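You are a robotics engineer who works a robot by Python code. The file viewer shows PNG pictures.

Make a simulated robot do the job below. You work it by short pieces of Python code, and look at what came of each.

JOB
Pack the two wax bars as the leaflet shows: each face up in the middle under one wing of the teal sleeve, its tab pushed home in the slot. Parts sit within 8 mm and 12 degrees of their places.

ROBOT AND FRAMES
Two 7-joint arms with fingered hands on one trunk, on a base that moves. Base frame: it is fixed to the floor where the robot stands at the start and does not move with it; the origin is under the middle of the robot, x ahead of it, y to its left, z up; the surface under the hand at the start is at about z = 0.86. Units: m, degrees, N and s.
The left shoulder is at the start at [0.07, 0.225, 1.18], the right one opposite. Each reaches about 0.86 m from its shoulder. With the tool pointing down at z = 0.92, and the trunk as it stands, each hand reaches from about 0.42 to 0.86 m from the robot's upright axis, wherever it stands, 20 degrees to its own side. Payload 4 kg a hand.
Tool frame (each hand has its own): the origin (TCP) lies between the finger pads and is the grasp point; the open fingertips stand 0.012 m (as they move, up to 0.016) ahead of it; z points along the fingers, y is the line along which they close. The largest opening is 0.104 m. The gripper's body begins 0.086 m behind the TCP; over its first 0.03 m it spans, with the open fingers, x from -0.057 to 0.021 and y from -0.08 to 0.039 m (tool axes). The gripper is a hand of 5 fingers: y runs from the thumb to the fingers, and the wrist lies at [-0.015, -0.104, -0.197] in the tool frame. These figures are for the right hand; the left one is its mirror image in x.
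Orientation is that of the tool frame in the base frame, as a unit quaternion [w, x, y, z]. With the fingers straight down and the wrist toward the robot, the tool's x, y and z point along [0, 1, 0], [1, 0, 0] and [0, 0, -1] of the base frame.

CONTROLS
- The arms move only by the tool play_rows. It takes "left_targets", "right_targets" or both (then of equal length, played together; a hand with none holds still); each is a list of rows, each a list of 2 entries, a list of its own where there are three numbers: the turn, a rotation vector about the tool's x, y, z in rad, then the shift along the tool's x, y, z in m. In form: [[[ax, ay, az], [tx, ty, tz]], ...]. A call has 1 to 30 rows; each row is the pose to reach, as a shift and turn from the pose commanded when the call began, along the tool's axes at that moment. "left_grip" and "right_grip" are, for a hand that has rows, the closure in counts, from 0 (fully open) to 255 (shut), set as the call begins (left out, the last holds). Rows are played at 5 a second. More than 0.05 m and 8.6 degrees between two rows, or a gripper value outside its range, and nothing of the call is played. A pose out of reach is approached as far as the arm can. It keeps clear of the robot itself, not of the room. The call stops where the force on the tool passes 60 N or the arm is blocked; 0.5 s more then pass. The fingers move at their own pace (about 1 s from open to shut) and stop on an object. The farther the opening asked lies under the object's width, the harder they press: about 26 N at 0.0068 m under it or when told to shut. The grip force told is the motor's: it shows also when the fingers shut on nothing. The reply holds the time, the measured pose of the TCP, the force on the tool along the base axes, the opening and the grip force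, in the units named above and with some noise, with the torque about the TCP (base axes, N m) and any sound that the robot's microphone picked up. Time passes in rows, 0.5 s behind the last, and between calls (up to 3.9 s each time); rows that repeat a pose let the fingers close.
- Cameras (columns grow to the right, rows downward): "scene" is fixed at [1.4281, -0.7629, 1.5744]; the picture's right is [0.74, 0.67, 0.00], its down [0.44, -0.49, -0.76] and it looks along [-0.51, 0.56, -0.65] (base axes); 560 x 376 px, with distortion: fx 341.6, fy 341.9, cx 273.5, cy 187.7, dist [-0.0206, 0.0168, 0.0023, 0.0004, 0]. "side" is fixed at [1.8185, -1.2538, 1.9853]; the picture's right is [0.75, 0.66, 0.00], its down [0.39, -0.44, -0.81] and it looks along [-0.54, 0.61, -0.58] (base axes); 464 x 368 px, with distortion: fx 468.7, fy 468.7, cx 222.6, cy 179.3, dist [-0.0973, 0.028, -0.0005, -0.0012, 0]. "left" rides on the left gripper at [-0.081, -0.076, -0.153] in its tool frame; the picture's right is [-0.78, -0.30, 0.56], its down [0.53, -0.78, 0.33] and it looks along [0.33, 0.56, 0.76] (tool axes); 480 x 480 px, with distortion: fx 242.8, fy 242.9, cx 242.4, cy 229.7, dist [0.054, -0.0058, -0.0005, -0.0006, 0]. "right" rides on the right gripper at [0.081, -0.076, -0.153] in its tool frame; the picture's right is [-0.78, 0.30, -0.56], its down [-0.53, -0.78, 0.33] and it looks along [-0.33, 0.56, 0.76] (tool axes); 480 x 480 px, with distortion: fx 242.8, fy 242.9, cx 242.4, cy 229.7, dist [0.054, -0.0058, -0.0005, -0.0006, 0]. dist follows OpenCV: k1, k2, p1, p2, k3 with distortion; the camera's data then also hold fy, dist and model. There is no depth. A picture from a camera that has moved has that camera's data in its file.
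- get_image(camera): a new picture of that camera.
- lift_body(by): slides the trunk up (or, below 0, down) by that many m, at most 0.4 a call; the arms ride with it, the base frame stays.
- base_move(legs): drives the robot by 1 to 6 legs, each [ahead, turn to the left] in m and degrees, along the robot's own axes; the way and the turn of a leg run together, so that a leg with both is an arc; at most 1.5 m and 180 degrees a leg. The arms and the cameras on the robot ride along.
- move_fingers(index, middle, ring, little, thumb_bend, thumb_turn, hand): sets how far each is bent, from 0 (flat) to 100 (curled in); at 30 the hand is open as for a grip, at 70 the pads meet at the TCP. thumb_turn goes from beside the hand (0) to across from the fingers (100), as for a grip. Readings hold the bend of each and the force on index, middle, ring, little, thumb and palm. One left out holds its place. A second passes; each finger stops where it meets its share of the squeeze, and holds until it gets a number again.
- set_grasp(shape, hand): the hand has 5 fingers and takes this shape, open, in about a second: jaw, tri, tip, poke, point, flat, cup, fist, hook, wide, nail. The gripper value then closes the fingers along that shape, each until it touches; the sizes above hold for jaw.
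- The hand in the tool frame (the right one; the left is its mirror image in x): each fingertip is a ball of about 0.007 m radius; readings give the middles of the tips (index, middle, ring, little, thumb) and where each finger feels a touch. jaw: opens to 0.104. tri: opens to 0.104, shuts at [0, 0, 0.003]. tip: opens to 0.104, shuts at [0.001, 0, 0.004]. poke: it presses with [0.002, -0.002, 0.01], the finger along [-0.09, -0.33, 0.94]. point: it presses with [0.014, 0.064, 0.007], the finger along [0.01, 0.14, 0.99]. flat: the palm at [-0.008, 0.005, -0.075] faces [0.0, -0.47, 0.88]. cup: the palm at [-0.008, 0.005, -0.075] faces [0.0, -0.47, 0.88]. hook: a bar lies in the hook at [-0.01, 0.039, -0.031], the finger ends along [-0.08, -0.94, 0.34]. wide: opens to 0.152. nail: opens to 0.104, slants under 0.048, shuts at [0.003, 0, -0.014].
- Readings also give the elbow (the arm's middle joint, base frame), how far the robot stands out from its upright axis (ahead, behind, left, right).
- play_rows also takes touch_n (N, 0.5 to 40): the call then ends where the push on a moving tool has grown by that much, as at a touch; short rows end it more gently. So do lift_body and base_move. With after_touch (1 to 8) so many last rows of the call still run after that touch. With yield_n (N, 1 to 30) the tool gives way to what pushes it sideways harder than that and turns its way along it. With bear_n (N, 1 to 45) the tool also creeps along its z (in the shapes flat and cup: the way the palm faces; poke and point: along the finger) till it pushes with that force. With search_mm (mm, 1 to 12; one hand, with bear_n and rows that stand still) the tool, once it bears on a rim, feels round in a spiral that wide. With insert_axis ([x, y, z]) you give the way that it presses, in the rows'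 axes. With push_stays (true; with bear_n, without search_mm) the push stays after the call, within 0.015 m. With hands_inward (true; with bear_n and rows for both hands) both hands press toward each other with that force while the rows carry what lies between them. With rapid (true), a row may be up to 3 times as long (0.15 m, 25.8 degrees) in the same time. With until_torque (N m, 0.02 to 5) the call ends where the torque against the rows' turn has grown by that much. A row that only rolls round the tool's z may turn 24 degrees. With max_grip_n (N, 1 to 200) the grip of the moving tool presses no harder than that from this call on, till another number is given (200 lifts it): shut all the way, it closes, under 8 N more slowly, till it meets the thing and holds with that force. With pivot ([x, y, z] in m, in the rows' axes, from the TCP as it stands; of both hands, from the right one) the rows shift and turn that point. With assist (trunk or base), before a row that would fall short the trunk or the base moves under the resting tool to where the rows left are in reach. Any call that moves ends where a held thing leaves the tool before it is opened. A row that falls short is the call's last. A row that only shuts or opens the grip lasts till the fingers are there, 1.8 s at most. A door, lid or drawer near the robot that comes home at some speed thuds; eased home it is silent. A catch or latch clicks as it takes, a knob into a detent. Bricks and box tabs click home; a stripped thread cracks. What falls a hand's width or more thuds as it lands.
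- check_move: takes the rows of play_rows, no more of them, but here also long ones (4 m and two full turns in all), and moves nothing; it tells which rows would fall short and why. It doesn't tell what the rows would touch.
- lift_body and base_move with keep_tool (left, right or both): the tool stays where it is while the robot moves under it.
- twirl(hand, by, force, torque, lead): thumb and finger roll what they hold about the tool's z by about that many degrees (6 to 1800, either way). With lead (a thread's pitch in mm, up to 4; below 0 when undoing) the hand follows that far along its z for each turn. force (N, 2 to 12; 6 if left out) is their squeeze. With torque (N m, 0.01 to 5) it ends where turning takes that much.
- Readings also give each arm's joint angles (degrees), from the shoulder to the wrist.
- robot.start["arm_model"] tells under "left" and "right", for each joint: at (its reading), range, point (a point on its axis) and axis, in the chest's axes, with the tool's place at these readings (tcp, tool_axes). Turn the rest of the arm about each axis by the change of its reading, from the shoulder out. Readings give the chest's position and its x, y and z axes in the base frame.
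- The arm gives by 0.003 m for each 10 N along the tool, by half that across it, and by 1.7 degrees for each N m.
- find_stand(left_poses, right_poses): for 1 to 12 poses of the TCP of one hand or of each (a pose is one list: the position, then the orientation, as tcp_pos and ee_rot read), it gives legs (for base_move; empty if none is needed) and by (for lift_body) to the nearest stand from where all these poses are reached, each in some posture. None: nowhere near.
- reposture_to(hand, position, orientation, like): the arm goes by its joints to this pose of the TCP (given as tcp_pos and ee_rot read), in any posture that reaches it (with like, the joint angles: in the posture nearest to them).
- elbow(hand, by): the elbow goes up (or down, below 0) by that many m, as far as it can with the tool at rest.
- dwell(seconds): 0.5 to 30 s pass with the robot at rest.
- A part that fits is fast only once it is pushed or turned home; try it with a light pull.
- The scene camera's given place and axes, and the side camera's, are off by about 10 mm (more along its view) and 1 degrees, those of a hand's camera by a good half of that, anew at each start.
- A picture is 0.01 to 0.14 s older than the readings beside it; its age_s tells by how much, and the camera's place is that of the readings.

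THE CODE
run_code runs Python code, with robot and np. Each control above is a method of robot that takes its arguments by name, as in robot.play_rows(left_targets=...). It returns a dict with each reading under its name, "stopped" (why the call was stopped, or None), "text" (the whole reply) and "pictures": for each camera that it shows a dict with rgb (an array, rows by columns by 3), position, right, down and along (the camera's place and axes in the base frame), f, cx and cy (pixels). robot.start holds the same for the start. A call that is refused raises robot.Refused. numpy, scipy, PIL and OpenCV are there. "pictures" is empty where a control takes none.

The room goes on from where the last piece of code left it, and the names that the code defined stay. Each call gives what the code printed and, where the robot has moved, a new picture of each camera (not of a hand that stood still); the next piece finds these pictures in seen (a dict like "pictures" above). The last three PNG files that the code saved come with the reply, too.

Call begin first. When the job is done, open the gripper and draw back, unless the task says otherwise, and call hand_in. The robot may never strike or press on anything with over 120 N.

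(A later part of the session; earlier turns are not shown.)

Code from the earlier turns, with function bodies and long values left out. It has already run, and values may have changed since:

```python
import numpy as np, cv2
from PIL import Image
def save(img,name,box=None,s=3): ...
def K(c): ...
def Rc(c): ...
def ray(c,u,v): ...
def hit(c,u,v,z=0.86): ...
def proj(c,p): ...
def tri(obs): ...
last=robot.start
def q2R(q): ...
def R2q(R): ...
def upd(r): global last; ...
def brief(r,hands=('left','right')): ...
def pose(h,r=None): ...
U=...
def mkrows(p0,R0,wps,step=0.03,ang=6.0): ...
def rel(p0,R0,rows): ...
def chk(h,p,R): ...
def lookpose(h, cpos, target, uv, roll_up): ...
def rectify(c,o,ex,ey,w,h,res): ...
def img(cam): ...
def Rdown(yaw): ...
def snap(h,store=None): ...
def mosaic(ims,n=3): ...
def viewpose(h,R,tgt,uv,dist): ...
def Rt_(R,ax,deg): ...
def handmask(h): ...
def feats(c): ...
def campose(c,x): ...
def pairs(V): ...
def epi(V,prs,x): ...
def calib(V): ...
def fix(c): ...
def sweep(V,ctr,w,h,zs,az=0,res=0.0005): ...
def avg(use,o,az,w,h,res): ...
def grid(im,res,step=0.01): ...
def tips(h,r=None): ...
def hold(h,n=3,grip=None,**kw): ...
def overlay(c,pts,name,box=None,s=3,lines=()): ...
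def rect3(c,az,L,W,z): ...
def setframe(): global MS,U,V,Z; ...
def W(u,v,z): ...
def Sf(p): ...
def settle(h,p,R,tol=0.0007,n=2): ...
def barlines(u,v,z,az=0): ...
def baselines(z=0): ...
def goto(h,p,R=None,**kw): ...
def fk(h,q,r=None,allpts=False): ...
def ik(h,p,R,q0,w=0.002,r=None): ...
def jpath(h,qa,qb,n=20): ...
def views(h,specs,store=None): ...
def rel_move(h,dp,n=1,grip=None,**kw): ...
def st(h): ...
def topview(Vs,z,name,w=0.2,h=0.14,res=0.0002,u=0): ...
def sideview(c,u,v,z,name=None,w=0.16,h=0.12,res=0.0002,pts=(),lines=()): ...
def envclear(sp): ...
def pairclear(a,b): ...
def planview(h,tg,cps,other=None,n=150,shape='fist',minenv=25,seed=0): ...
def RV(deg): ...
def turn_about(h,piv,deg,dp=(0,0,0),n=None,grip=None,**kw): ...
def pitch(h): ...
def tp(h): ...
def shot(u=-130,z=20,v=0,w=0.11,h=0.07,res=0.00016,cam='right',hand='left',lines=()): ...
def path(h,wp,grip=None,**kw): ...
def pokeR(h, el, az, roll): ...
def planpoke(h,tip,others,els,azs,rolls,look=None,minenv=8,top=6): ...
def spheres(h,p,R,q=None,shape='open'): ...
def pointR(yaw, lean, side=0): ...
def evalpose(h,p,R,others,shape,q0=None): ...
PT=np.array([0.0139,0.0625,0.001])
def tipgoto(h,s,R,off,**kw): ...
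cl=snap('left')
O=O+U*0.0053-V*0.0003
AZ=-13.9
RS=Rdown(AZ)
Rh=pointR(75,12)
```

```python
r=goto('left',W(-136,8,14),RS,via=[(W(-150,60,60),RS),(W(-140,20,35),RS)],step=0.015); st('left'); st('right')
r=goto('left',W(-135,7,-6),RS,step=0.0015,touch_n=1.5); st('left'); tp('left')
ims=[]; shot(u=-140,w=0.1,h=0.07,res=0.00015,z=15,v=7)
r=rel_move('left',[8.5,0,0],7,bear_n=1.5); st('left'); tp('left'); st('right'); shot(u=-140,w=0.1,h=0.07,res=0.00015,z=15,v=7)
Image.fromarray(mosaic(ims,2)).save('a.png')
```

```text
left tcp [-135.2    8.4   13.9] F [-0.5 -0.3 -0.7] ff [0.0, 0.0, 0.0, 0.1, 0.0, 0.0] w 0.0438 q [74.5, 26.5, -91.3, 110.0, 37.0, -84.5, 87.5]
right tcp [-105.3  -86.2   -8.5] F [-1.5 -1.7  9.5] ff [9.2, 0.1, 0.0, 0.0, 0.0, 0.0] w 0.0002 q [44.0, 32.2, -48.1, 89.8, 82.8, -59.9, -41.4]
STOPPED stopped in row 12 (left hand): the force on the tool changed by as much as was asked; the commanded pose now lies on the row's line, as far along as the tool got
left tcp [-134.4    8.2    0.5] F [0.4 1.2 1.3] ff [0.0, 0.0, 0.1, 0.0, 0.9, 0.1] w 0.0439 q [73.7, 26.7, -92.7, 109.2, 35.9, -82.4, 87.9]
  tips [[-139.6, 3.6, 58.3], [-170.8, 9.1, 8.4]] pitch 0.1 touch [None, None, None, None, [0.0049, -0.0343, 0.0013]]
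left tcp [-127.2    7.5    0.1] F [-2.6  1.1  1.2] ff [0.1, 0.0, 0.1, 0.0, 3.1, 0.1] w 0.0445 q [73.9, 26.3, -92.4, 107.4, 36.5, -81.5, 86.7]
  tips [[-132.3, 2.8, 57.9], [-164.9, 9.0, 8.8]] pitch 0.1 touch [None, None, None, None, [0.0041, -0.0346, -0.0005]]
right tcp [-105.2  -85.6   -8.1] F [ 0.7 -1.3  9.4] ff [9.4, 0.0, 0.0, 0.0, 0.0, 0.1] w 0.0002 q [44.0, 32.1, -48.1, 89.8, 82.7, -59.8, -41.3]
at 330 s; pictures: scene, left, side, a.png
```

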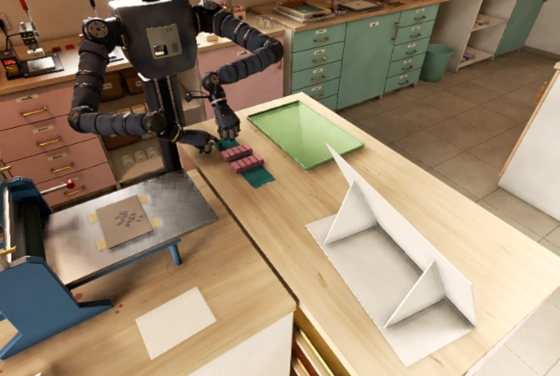

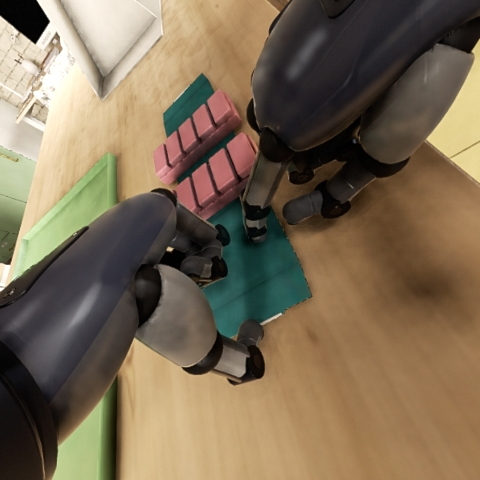

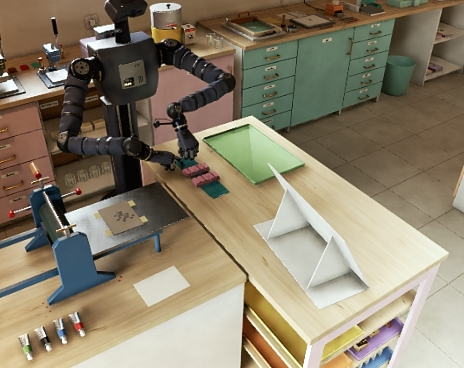

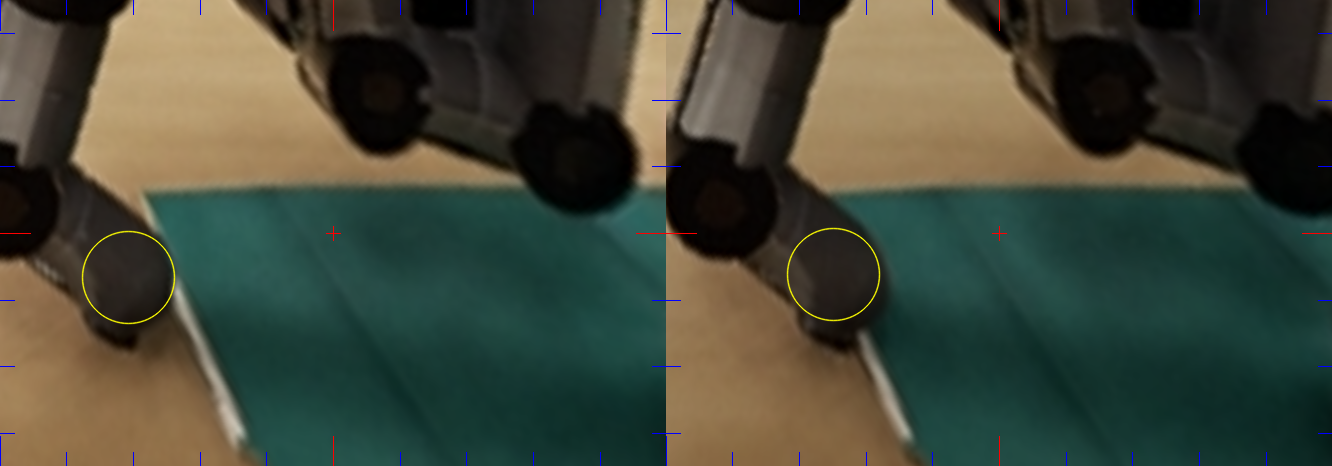

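```python
ims=[]
wp=[(0.8,0,0)]+[((27-(27-0.8-1.5*t/45)*np.cos(np.radians(t))),0,(27-0.8-1.5*t/45)*np.sin(np.radians(t))) for t in np.arange(4,46,4.1)]
path('left',wp); st('left'); tp('left'); st('right'); shot(u=-140,w=0.1,h=0.07,res=0.00012,z=15,v=7)
Image.fromarray(mosaic(ims,1)).save('a.png')
```

```text
left tcp [-116.4    8.5   17.8] F [-0.6 -1.1  0.4] ff [0.0, 0.1, 0.0, 0.0, 0.0, 0.0] w 0.0443 q [75.3, 26.3, -90.7, 106.5, 38.5, -81.8, 84.7]
  tips [[-121.4, 3.9, 75.6], [-153.4, 9.0, 26.2]] pitch 0.1 touch None
right tcp [-105.1  -86.4   -8.8] F [ 1.2 -1.9 10.1] ff [10.2, 0.1, 0.0, 0.0, 0.1, 0.0] w 0.0961 q [44.0, 32.0, -48.1, 89.7, 82.7, -59.7, -41.3]
at 332 s; pictures: scene, right, left, side, a.png
```

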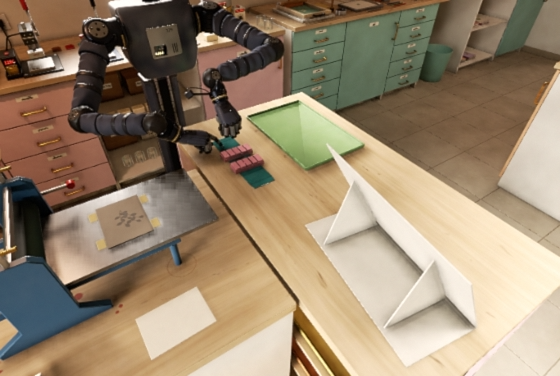

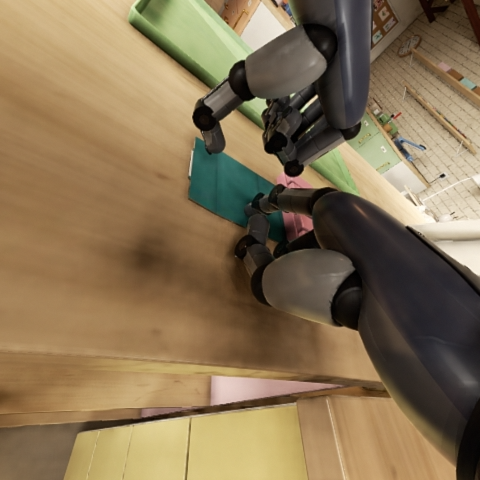

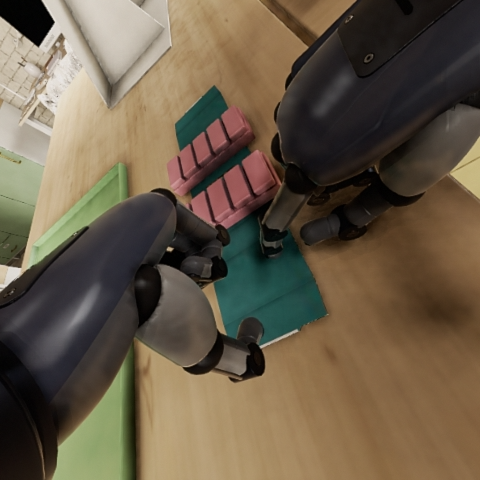

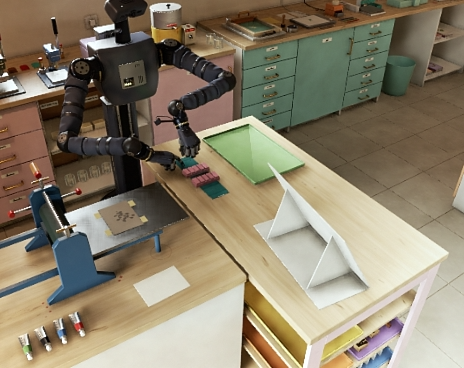

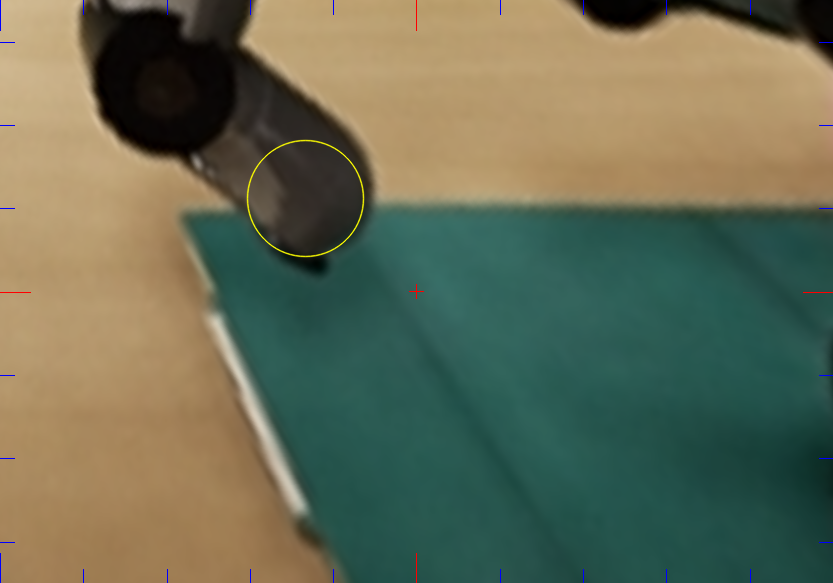

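```python
TH=np.array([0.0003,-0.0368,-0.0084])
Rn=RV(-11)@RS
tipgoto('left',(-174,0,24),Rn,TH,step=0.008); st('left')
tipgoto('left',(-172,0,2),Rn,TH,step=0.0015,touch_n=1.5); st('left'); tp('left')
def toff(h,i=4):
    t=last.get(h+'_touch')
    if t and t[i] is not None:
        p,R=pose(h); print('   contact',Sf(p+R@np.array(t[i])).round(1),'rel tip',((R@(np.array(t[i])-np.array(last[h+'_fingertips'][i])))@MS*1000).round(1))
toff('left')
ims=[]
r=rel_move('left',[5.5,0,0],7,bear_n=1.5); st('left'); toff('left'); shot(u=-150,w=0.06,h=0.045,res=0.0001,z=12,v=3)
r=rel_move('left',[1.5,0,0],2); st('left'); toff('left'); shot(u=-150,w=0.06,h=0.045,res=0.0001,z=12,v=3)
Image.fromarray(mosaic(ims,2)).save('a.png')
```

```text
left tcp [-136.3   -2.4   23.2] F [-0.1 -0.5  0.9] ff [0.0, 0.1, 0.0, 0.1, 0.0, 0.1] w 0.0443 q [74.1, 25.2, -95.4, 114.9, 23.8, -88.2, 94.7]
STOPPED stopped in row 13 (left hand): the force on the tool changed by as much as was asked; the commanded pose now lies on the row's line, as far along as the tool got
left tcp [-135.3   -0.5    7.4] F [-0.8 -0.7 -0.5] ff [0.1, 0.0, 0.0, 0.0, 0.0, 0.1] w 0.044 q [72.6, 25.4, -96.2, 113.8, 22.1, -86.9, 94.9]
  tips [[-151.2, -5.6, 63.2], [-171.5, -0.4, 9.5]] pitch -10.8 touch None
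left tcp [-129.7    0.4    7. ] F [-0.5  0.8  1. ] ff [0.1, 0.0, 0.1, 0.0, 1.4, 0.0] w 0.0439 q [72.6, 25.3, -95.9, 112.8, 22.3, -86.2, 94.3]
   contact [-163.4    3.9    0.4] rel tip [ 2.6  3.4 -8.8]
left tcp [-130.3    0.1    8.8] F [-1.5 -0.1  1. ] ff [0.0, 0.0, 0.0, 0.0, 1.6, 0.0] w 0.0439 q [72.6, 25.3, -95.9, 112.7, 22.3, -86.1, 94.3]
   contact [-162.9    3.4    1.7] rel tip [ 3.7  3.2 -9.3]
at 339 s; pictures: scene, left, side, a.png
```

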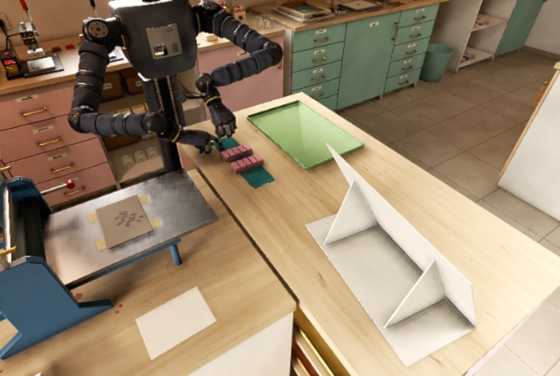

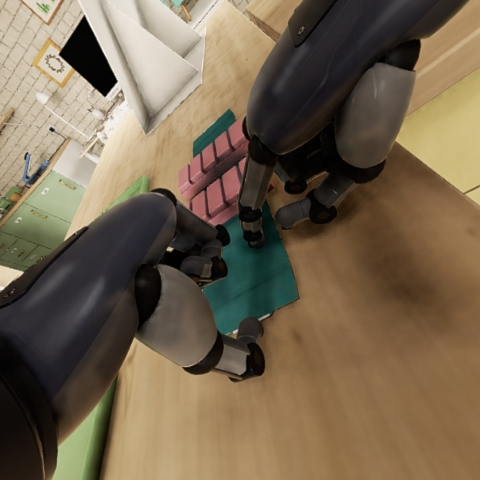

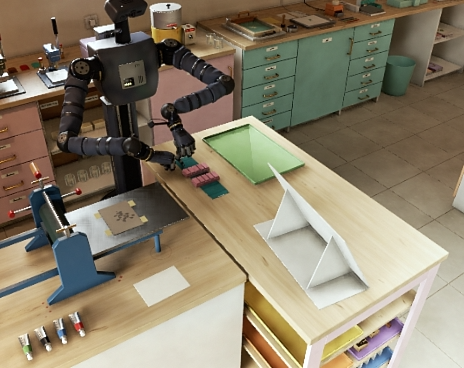

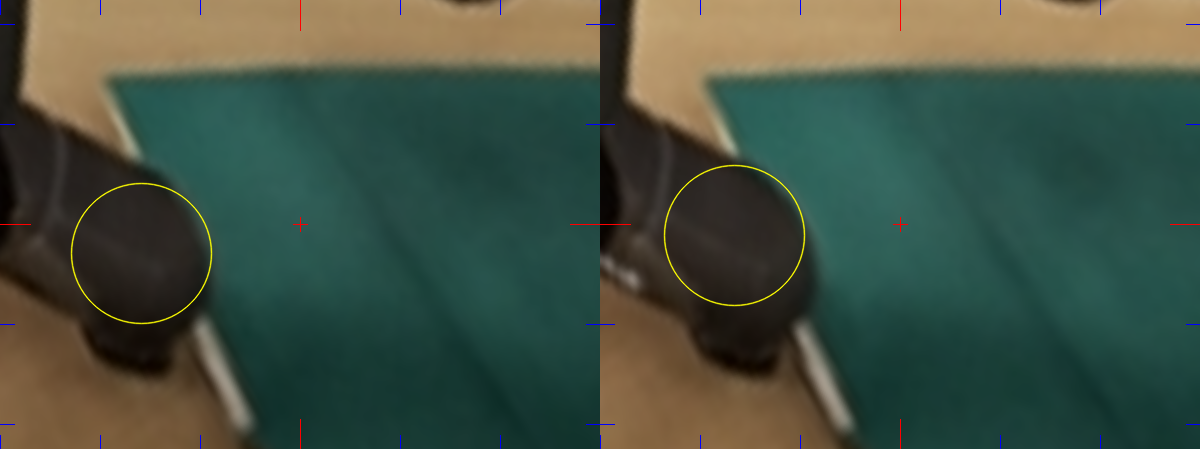

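```python
ims=[]
r=rel_move('left',[1.3,0,0],2); st('left'); toff('left'); shot(u=-150,w=0.06,h=0.045,res=0.0001,z=12,v=3)
for d in ([0.4,0,2],[0.5,0,2],[0.8,0,2]):
    r=rel_move('left',d,2); st('left'); toff('left'); shot(u=-150,w=0.06,h=0.045,res=0.0001,z=12,v=3)
    if r['left_finger forces'][4]<0.3: break
st('right')
Image.fromarray(mosaic(ims,2)).save('a.png')
```

```text
left tcp [-128.5    0.8    6.9] F [-1.6 -0.2  2.3] ff [0.0, 0.1, 0.0, 0.0, 2.2, 0.1] w 0.0441 q [72.6, 25.3, -95.8, 112.4, 22.5, -85.8, 94.0]
   contact [-162.4    3.4   -0.5] rel tip [ 3.8  2.4 -8.3]
left tcp [-127.1    1.1    7.5] F [-1.6  0.  -0.4] ff [0.1, 0.0, 0.0, 0.0, 1.3, 0.0] w 0.0444 q [72.6, 25.3, -95.7, 112.4, 22.5, -85.9, 94.0]
   contact [-160.     3.8    0.9] rel tip [ 4.8  2.5 -7.4]
left tcp [-127.2    0.3   10.9] F [-2.4 -0.2  0.1] ff [0.0, 0.0, 0.1, 0.0, 1.7, 0.1] w 0.0447 q [72.9, 25.4, -95.5, 112.6, 22.8, -86.0, 93.7]
   contact [-161.4    5.2    3.4] rel tip [ 3.3  4.9 -7.4]
left tcp [-127.6    1.2   12.3] F [-2.6  1.  -0.6] ff [0.1, 0.0, 0.0, 0.0, 1.6, 0.1] w 0.0448 q [73.0, 25.4, -95.3, 112.6, 22.9, -86.1, 93.6]
   contact [-162.3    4.6    4.8] rel tip [ 2.8  3.4 -7.4]
right tcp [-105.1  -86.3   -8.6] F [-0.9 -1.5 10.5] ff [10.2, 0.1, 0.0, 0.0, 0.0, 0.0] w 0.0959 q [44.0, 32.0, -48.1, 89.8, 82.7, -59.7, -41.2]
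at 341 s; pictures: scene, left, side, a.png
```

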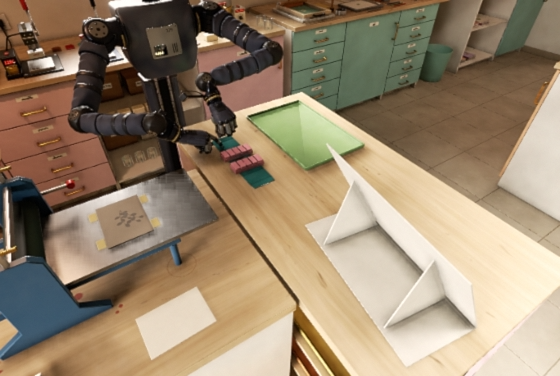

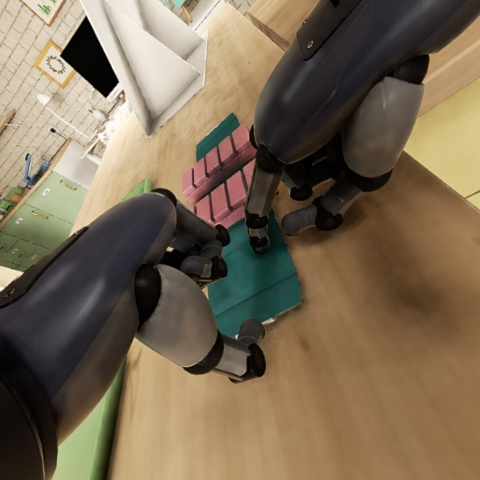

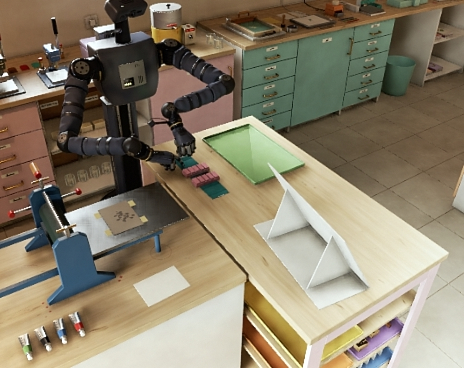

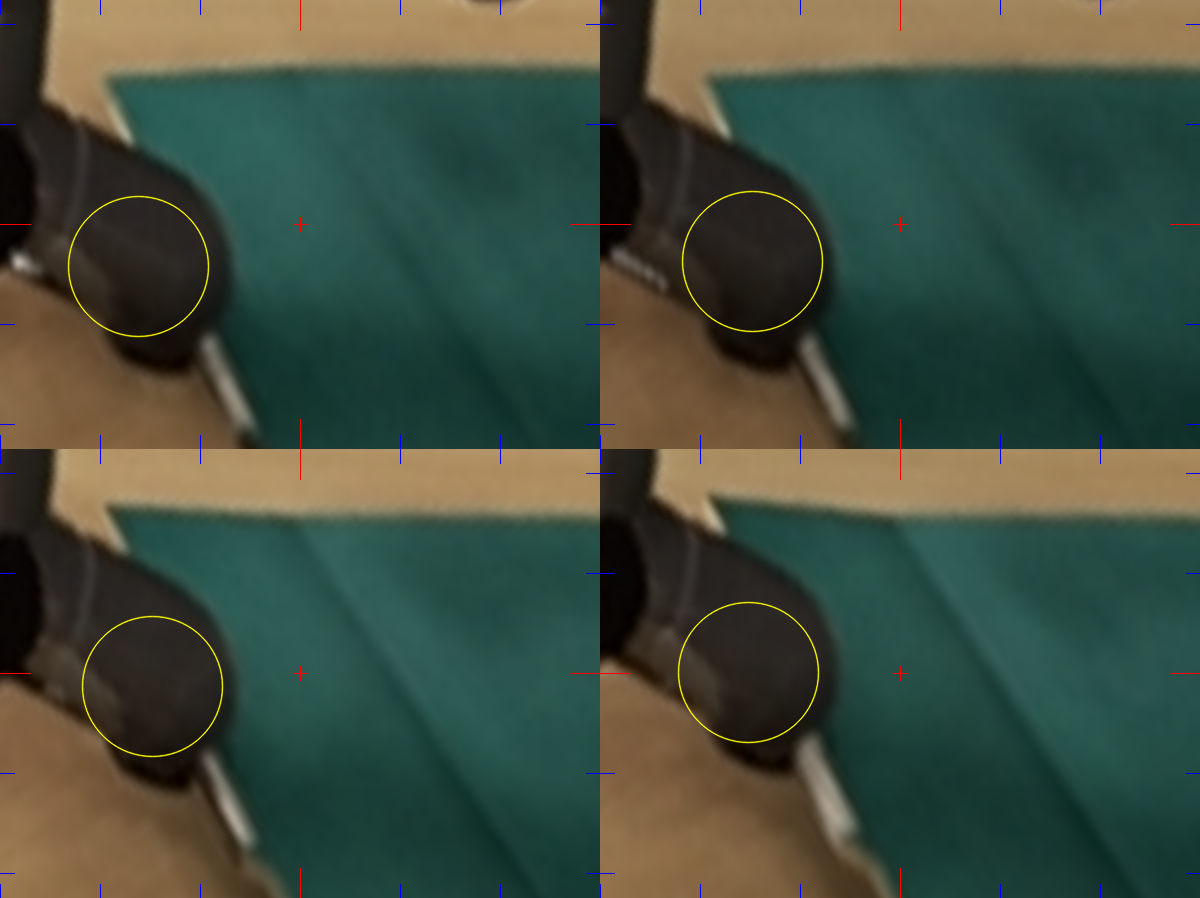

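```python
ims=[]
for d in ([1.8,0,1.5],[1.5,0,2.2],[1.6,0,2.2],[1.8,0,2.2],[2.0,0,2.0],[2.3,0,2.0]):
    r=rel_move('left',d,2); st('left'); toff('left'); shot(u=-148,w=0.06,h=0.045,res=0.0001,z=15,v=3)
    if r['left_finger forces'][4]<0.15: break
st('right')
Image.fromarray(mosaic(ims,3)).save('a.png')
```

```text
left tcp [-125.3    0.1   15. ] F [-3.1  1.4 -0.1] ff [0.0, 0.0, 0.0, 0.1, 3.8, 0.0] w 0.0457 q [73.2, 25.2, -95.1, 112.3, 23.3, -86.0, 93.2]
   contact [-159.9    4.3    6.3] rel tip [ 4.4  4.  -8.1]
left tcp [-123.     1.    16.2] F [-5.5  1.   0.2] ff [0.0, 0.1, 0.1, 0.0, 4.6, 0.0] w 0.0461 q [73.4, 25.3, -94.8, 112.1, 23.8, -85.9, 92.9]
   contact [-158.4    4.7    7.3] rel tip [ 4.   4.3 -8.8]
left tcp [-122.5    0.8   19.1] F [-5.4  0.7 -0.1] ff [0.0, 0.0, 0.1, 0.1, 5.3, 0.1] w 0.0461 q [73.6, 25.4, -94.5, 112.1, 24.1, -85.9, 92.6]
   contact [-159.9    4.1    9.3] rel tip [ 1.9  4.  -9.7]
left tcp [-120.4    0.1   21.7] F [-6.1  0.5  0.9] ff [0.1, 0.1, 0.0, 0.0, 6.1, 0.0] w 0.0461 q [73.8, 25.4, -94.2, 111.9, 24.5, -85.8, 92.3]
   contact [-158.2    4.5   12.5] rel tip [ 1.5  5.  -9.3]
left tcp [-118.6    0.9   25.3] F [-5.6  0.7  1.6] ff [0.1, 0.1, 0.0, 0.0, 5.3, 0.1] w 0.0461 q [74.1, 25.4, -93.9, 111.8, 24.9, -85.8, 91.9]
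   contact [-154.2    5.6   16.9] rel tip [ 4.3  4.5 -8.3]
left tcp [-117.4   -0.7   27.7] F [-6.   0.8  3.6] ff [0.0, 0.1, 0.0, 0.0, 7.0, 0.0] w 0.0462 q [74.2, 25.4, -93.6, 111.6, 25.0, -85.4, 91.6]
   contact [-154.     4.1   19.7] rel tip [ 3.2  4.5 -7.8]
right tcp [-106.2  -84.2   -7.9] F [ 1.6 -0.8 11. ] ff [10.6, 0.1, 0.0, 0.0, 0.1, 0.0] w 0.096 q [43.9, 31.9, -48.1, 89.6, 82.5, -59.5, -41.2]
at 346 s; pictures: scene, left, side, a.png
```

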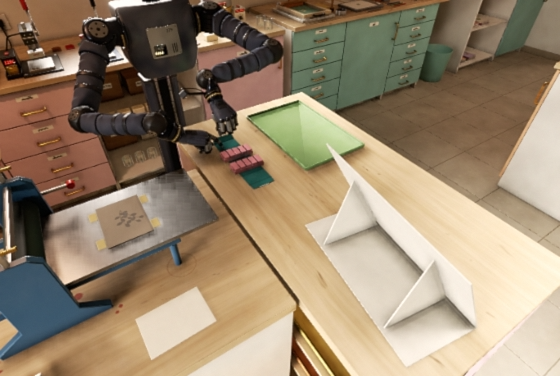

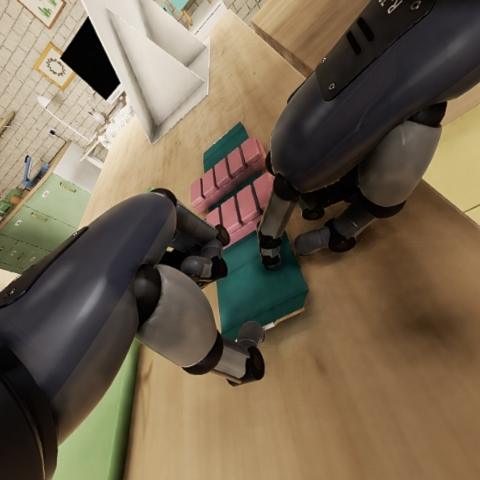

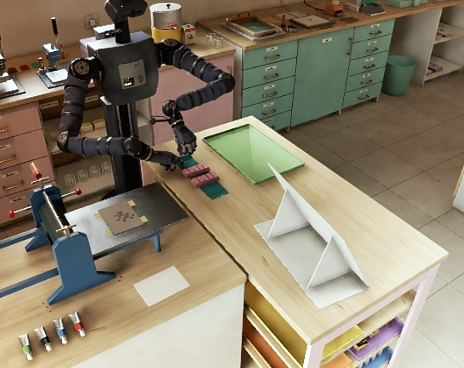

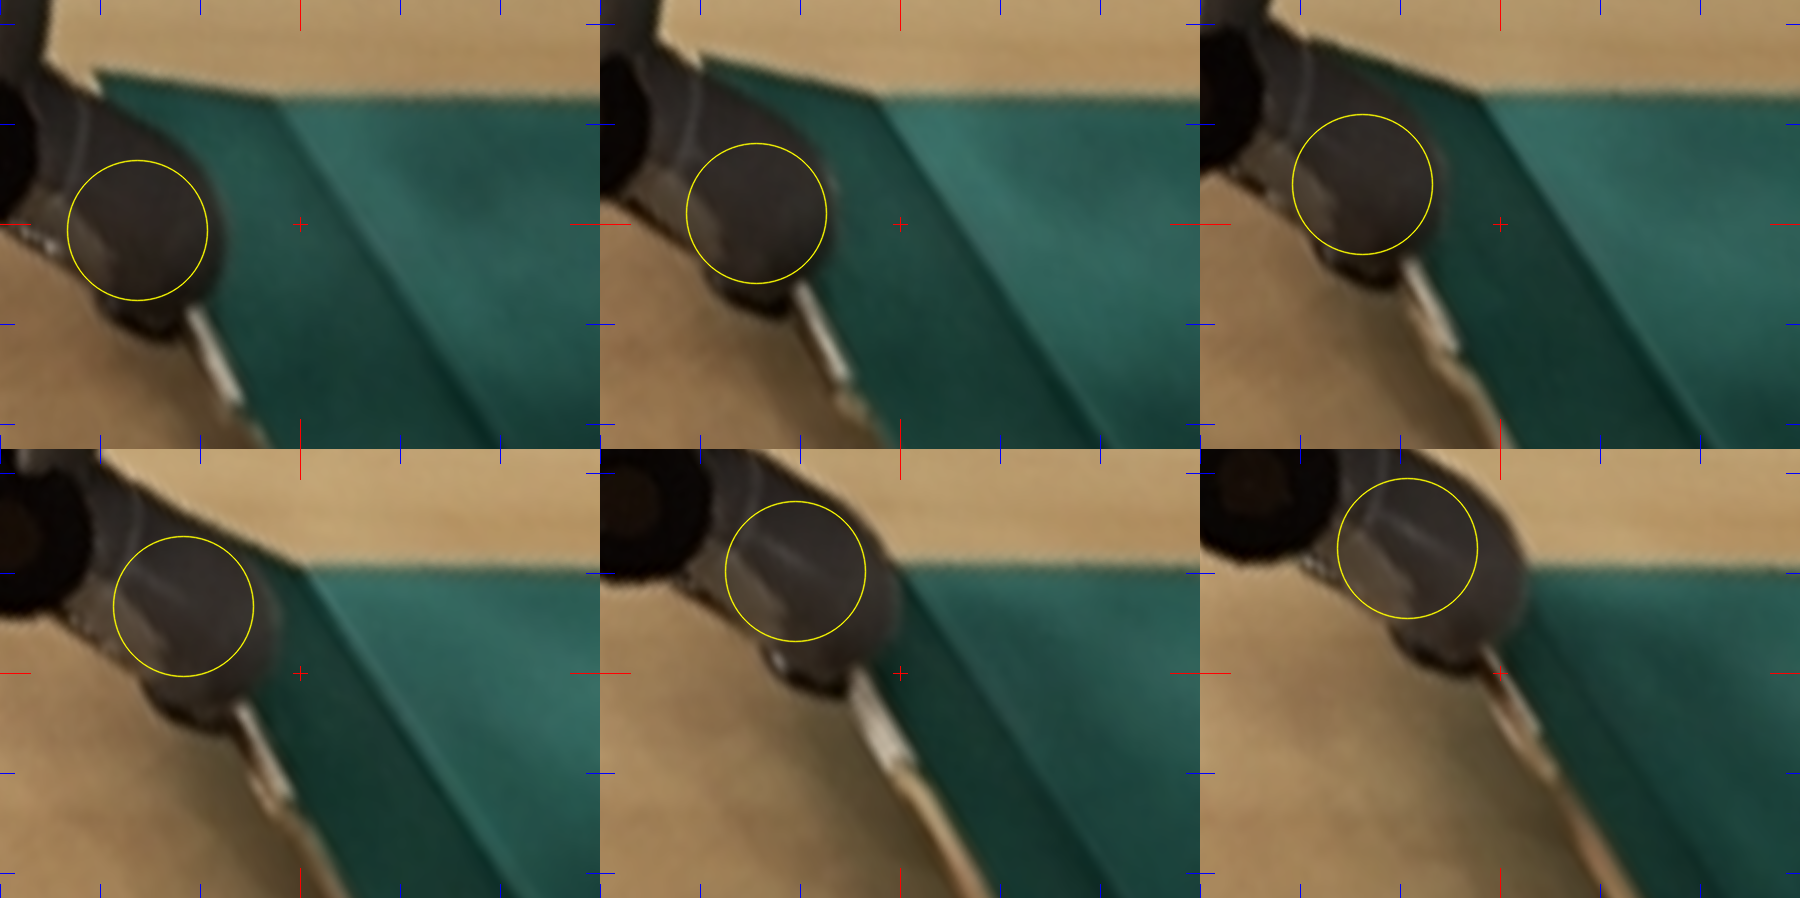

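```python
ims=[]; th=46.
for k in range(6):
    f=last['left_finger forces'][4]; t=np.radians(th+3.5)
    rad=np.clip((f-3.5)/3.5,-0.6,0.8)
    d=np.array([np.sin(t),0,np.cos(t)])*3.3+np.array([-np.cos(t),0,np.sin(t)])*rad
    r=rel_move('left',d,2); th+=7; st('left'); toff('left'); shot(u=-140,w=0.07,h=0.05,res=0.00012,z=18,v=3)
    if r['left_finger forces'][4]<0.15: break
st('right')
Image.fromarray(mosaic(ims,3)).save('a.png')
```

```text
left tcp [-115.3    0.5   29.2] F [-4.6  0.9  2.4] ff [0.1, 0.1, 0.1, 0.0, 5.1, 0.1] w 0.0453 q [74.4, 25.5, -93.3, 111.5, 25.3, -85.3, 91.3]
   contact [-149.9    5.3   20.3] rel tip [ 3.5  4.6 -8. ]
left tcp [-112.2    0.6   32.9] F [-4.1  1.1  2.7] ff [0.1, 0.0, 0.0, 0.1, 3.9, 0.1] w 0.0448 q [74.7, 25.5, -93.0, 111.1, 25.5, -85.2, 91.0]
   contact [-146.2    5.8   24.6] rel tip [ 4.8  3.9 -9.5]
left tcp [-108.1    0.7   33. ] F [-2.7  0.1  3. ] ff [0.0, 0.0, 0.0, 0.0, 3.8, 0.0] w 0.0442 q [74.8, 25.4, -92.8, 110.5, 25.8, -84.8, 90.6]
   contact [-141.9    4.9   25.5] rel tip [ 3.4  3.5 -8.3]
left tcp [-103.9    0.6   33.1] F [-0.6  0.4 -0.2] ff [0.0, 0.0, 0.0, 0.0, 0.1, 0.0] w 0.0443 q [74.9, 25.3, -92.7, 109.8, 25.8, -84.4, 90.2]
right tcp [-106.2  -84.4   -8. ] F [ 1.1 -0.9 11.1] ff [10.9, 0.1, 0.0, 0.0, 0.0, 0.0] w 0.0001 q [43.8, 32.0, -48.0, 89.8, 82.7, -59.5, -41.3]
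at 350 s; pictures: scene, right, left, side, a.png
```

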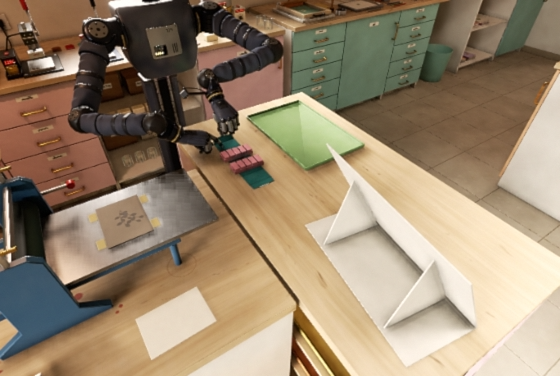

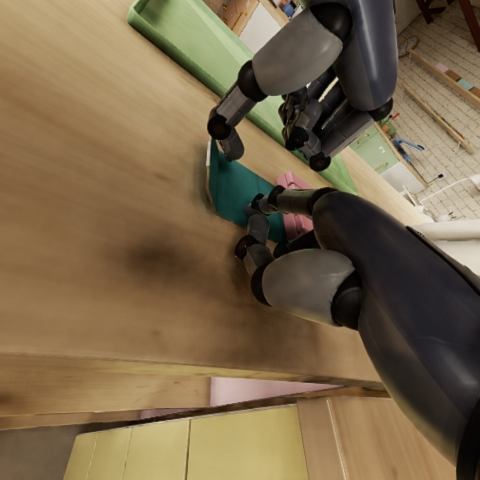

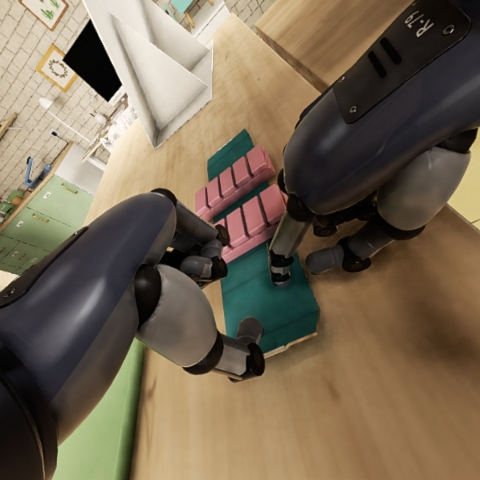

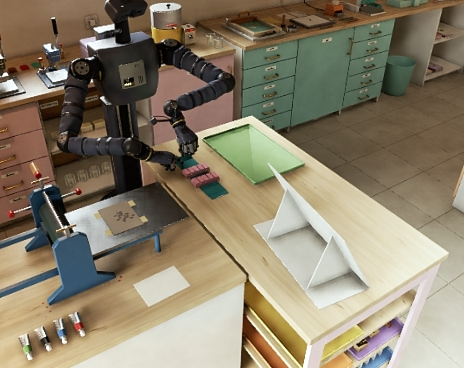

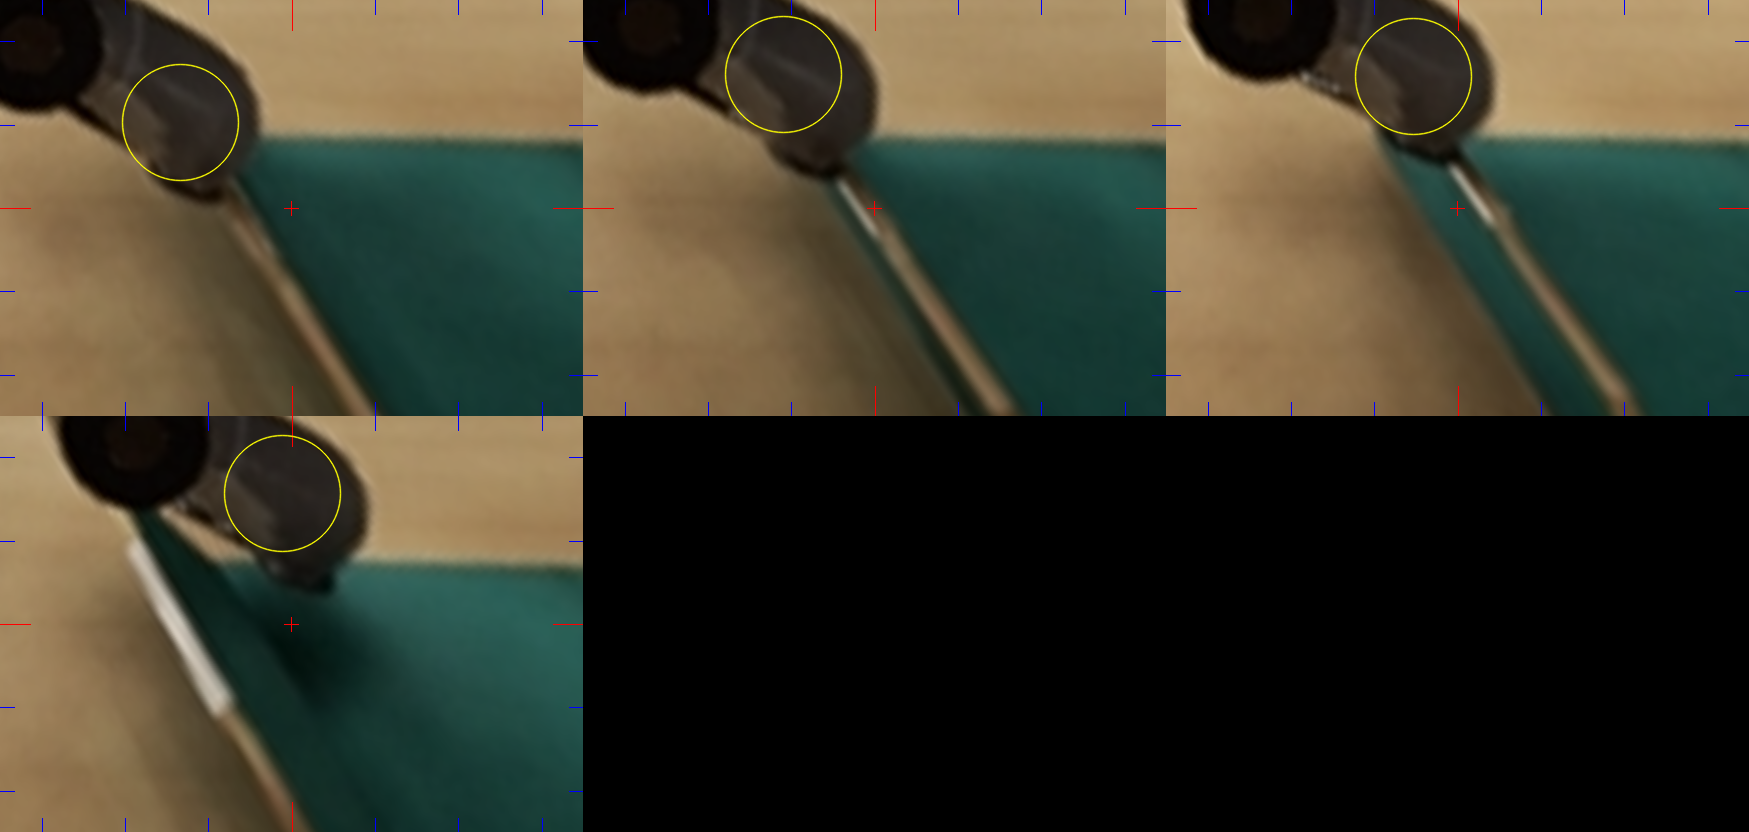

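```python
def arc_center(th,s=19,n=9,cu=-135.5,cz=0):
    t=np.radians(th); return np.array([cu-s*np.cos(t)-n*np.sin(t),max(cz+s*np.sin(t)-n*np.cos(t),11.5)])
def tippath(h,pts,R,off,step=0.004,**kw):
    return goto(h,W(*pts[-1])-R@off,R,via=[(W(*q)-R@off,R) for q in pts[:-1]],step=step,**kw)
tippath('left',[(-145,0,42),(-174,0,40),(-174,0,12)],Rn,TH,step=0.01); st('left')
ims=[]; shot(u=-140,w=0.07,h=0.05,res=0.00012,z=18,v=0)
for ths in ([50,60,70,80],[90,100,110]):
    pts=[(arc_center(t)[0],0,arc_center(t)[1]) for t in ths]
    tippath('left',pts,Rn,TH,step=0.003); st('left'); toff('left'); shot(u=-140,w=0.07,h=0.05,res=0.00012,z=18,v=0)
tippath('left',[(-165,0,20)],Rn,TH,step=0.005); st('left'); shot(u=-140,w=0.07,h=0.05,res=0.00012,z=18,v=0)
st('right')
Image.fromarray(mosaic(ims,2)).save('a.png')
cl=snap('left'); topview([cl],0.5,'b.png',w=0.4,h=0.14,res=0.0003,u=0)
```

```text
left tcp [-136.6   -0.3   10.8] F [0.1 0.1 0.3] ff [0.1, 0.0, 0.0, 0.1, 0.0, 0.0] w 0.0443 q [72.5, 25.3, -95.9, 114.2, 22.2, -87.3, 94.7]
left tcp [-110.7   -0.2   16.2] F [-0.7 -1.3 -0.9] ff [0.0, 0.0, 0.0, 0.0, 1.6, 0.1] w 0.0447 q [73.1, 25.1, -94.4, 109.8, 23.2, -83.9, 92.0]
   contact [-143.    -0.4   17.9] rel tip [5.1 0.4 2. ]
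left tcp [-99.    0.4  19.7] F [-2.8  0.  -1.3] ff [0.0, 0.1, 0.1, 0.0, 1.6, 0.0] w 0.0449 q [73.8, 24.8, -93.7, 107.8, 24.6, -82.4, 90.0]
   contact [-130.4    0.8   18.7] rel tip [ 6.1  0.7 -0.9]
left tcp [-126.6   -1.8   18.2] F [-0.7 -0.3  1.3] ff [0.0, 0.0, 0.1, 0.0, 0.0, 0.0] w 0.0443 q [73.5, 25.3, -94.7, 113.1, 23.6, -86.5, 93.6]
right tcp [-106.2  -84.4   -8. ] F [ 1.4 -0.9 10.2] ff [10.5, 0.0, 0.0, 0.1, 0.0, 0.1] w 0.096 q [44.0, 32.1, -48.1, 89.9, 82.6, -59.7, -40.9]
at 358 s; pictures: scene, right, left, side, a.png, b.png
```

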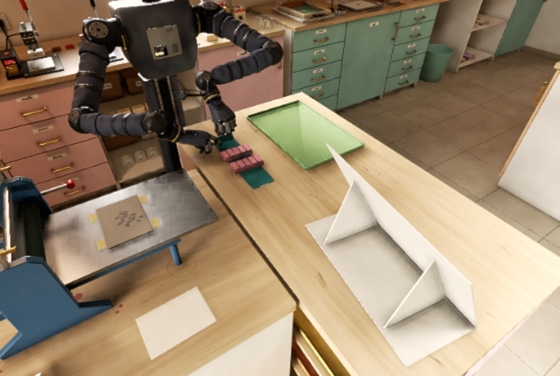

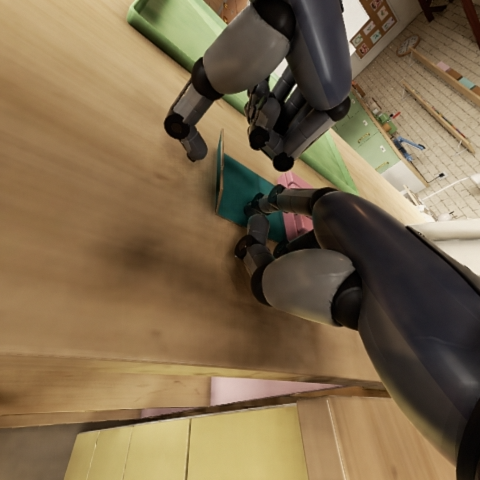

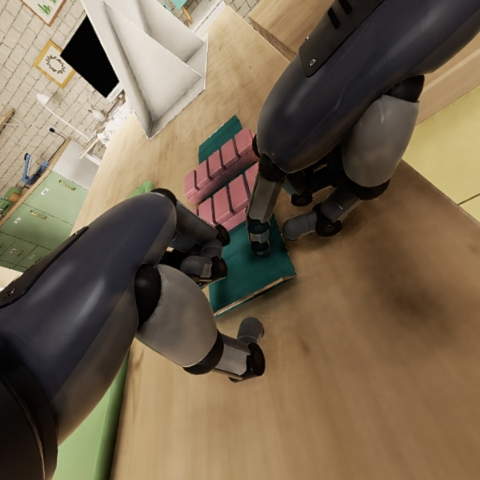

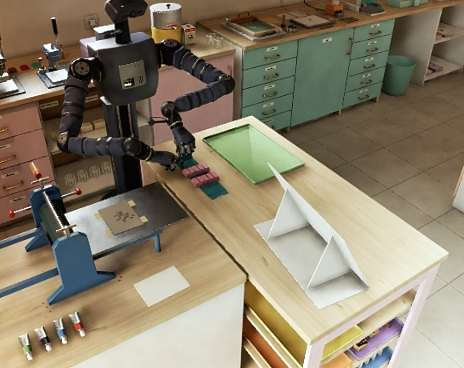

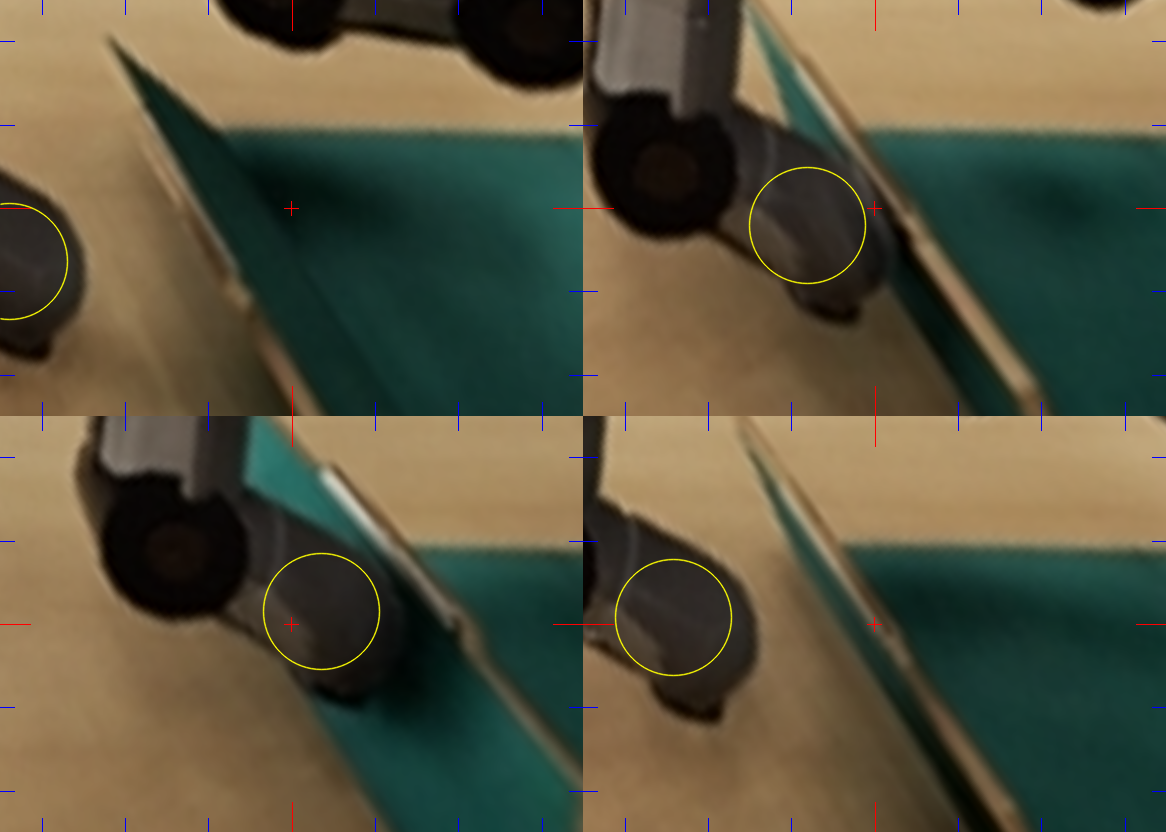

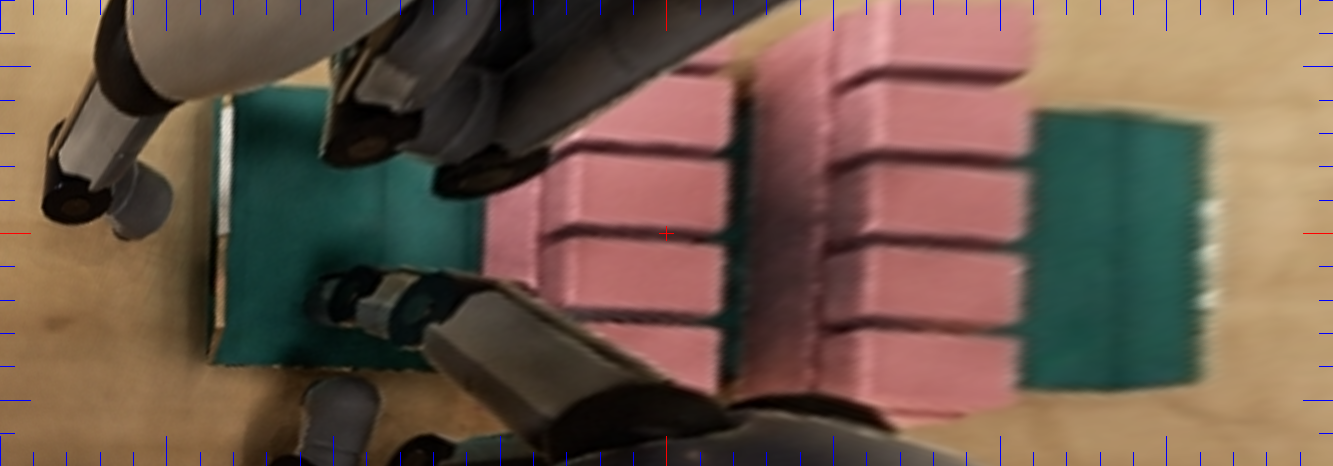

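```python
O=O-V*0.0014; AZ=-15.4; setframe(); RS=Rdown(AZ); Rn=RV(-11)@RS
LEN=(59,25.7,51.3,25,2.4); ZM=-0.4
def wingpts(side,th):
    # mid-plane points (u,z): wall crease, top crease, flap crease, flap end, tab end
    P_=[np.array([side*LEN[0],ZM])]; a=0
    for L,t in zip(LEN[1:],list(th)+[0]):
        a+=np.radians(t); P_.append(P_[-1]+L*np.array([side*np.cos(a),np.sin(a)]))
    return np.array(P_)
def winglines(side,th):
    q=wingpts(side,th); hw=[42,42,42,39]
    ls=[np.array([W(q[i,0],s*hw[i],q[i,1]) for i in range(4)]+[W(q[3,0],s*18.5,q[3,1]),W(q[4,0],s*16.5,q[4,1]),W(q[4,0],0,q[4,1])]) for s in(-1,1)]
    ls+=[np.array([W(q[i,0],-42,q[i,1]),W(q[i,0],42,q[i,1])]) for i in range(3)]
    return ls
cr=fix(snap('right')); cl=fix(snap('left'))
a=overlay(cr,[],None,(180,115,290,235),7,winglines(-1,(0,0,70)))
b=overlay(cl,[],None,(195,215,305,335),7,winglines(-1,(0,0,70)))
Image.fromarray(np.hstack([a,b])).save('a.png')
```

```text
at 358 s; pictures: a.png
```

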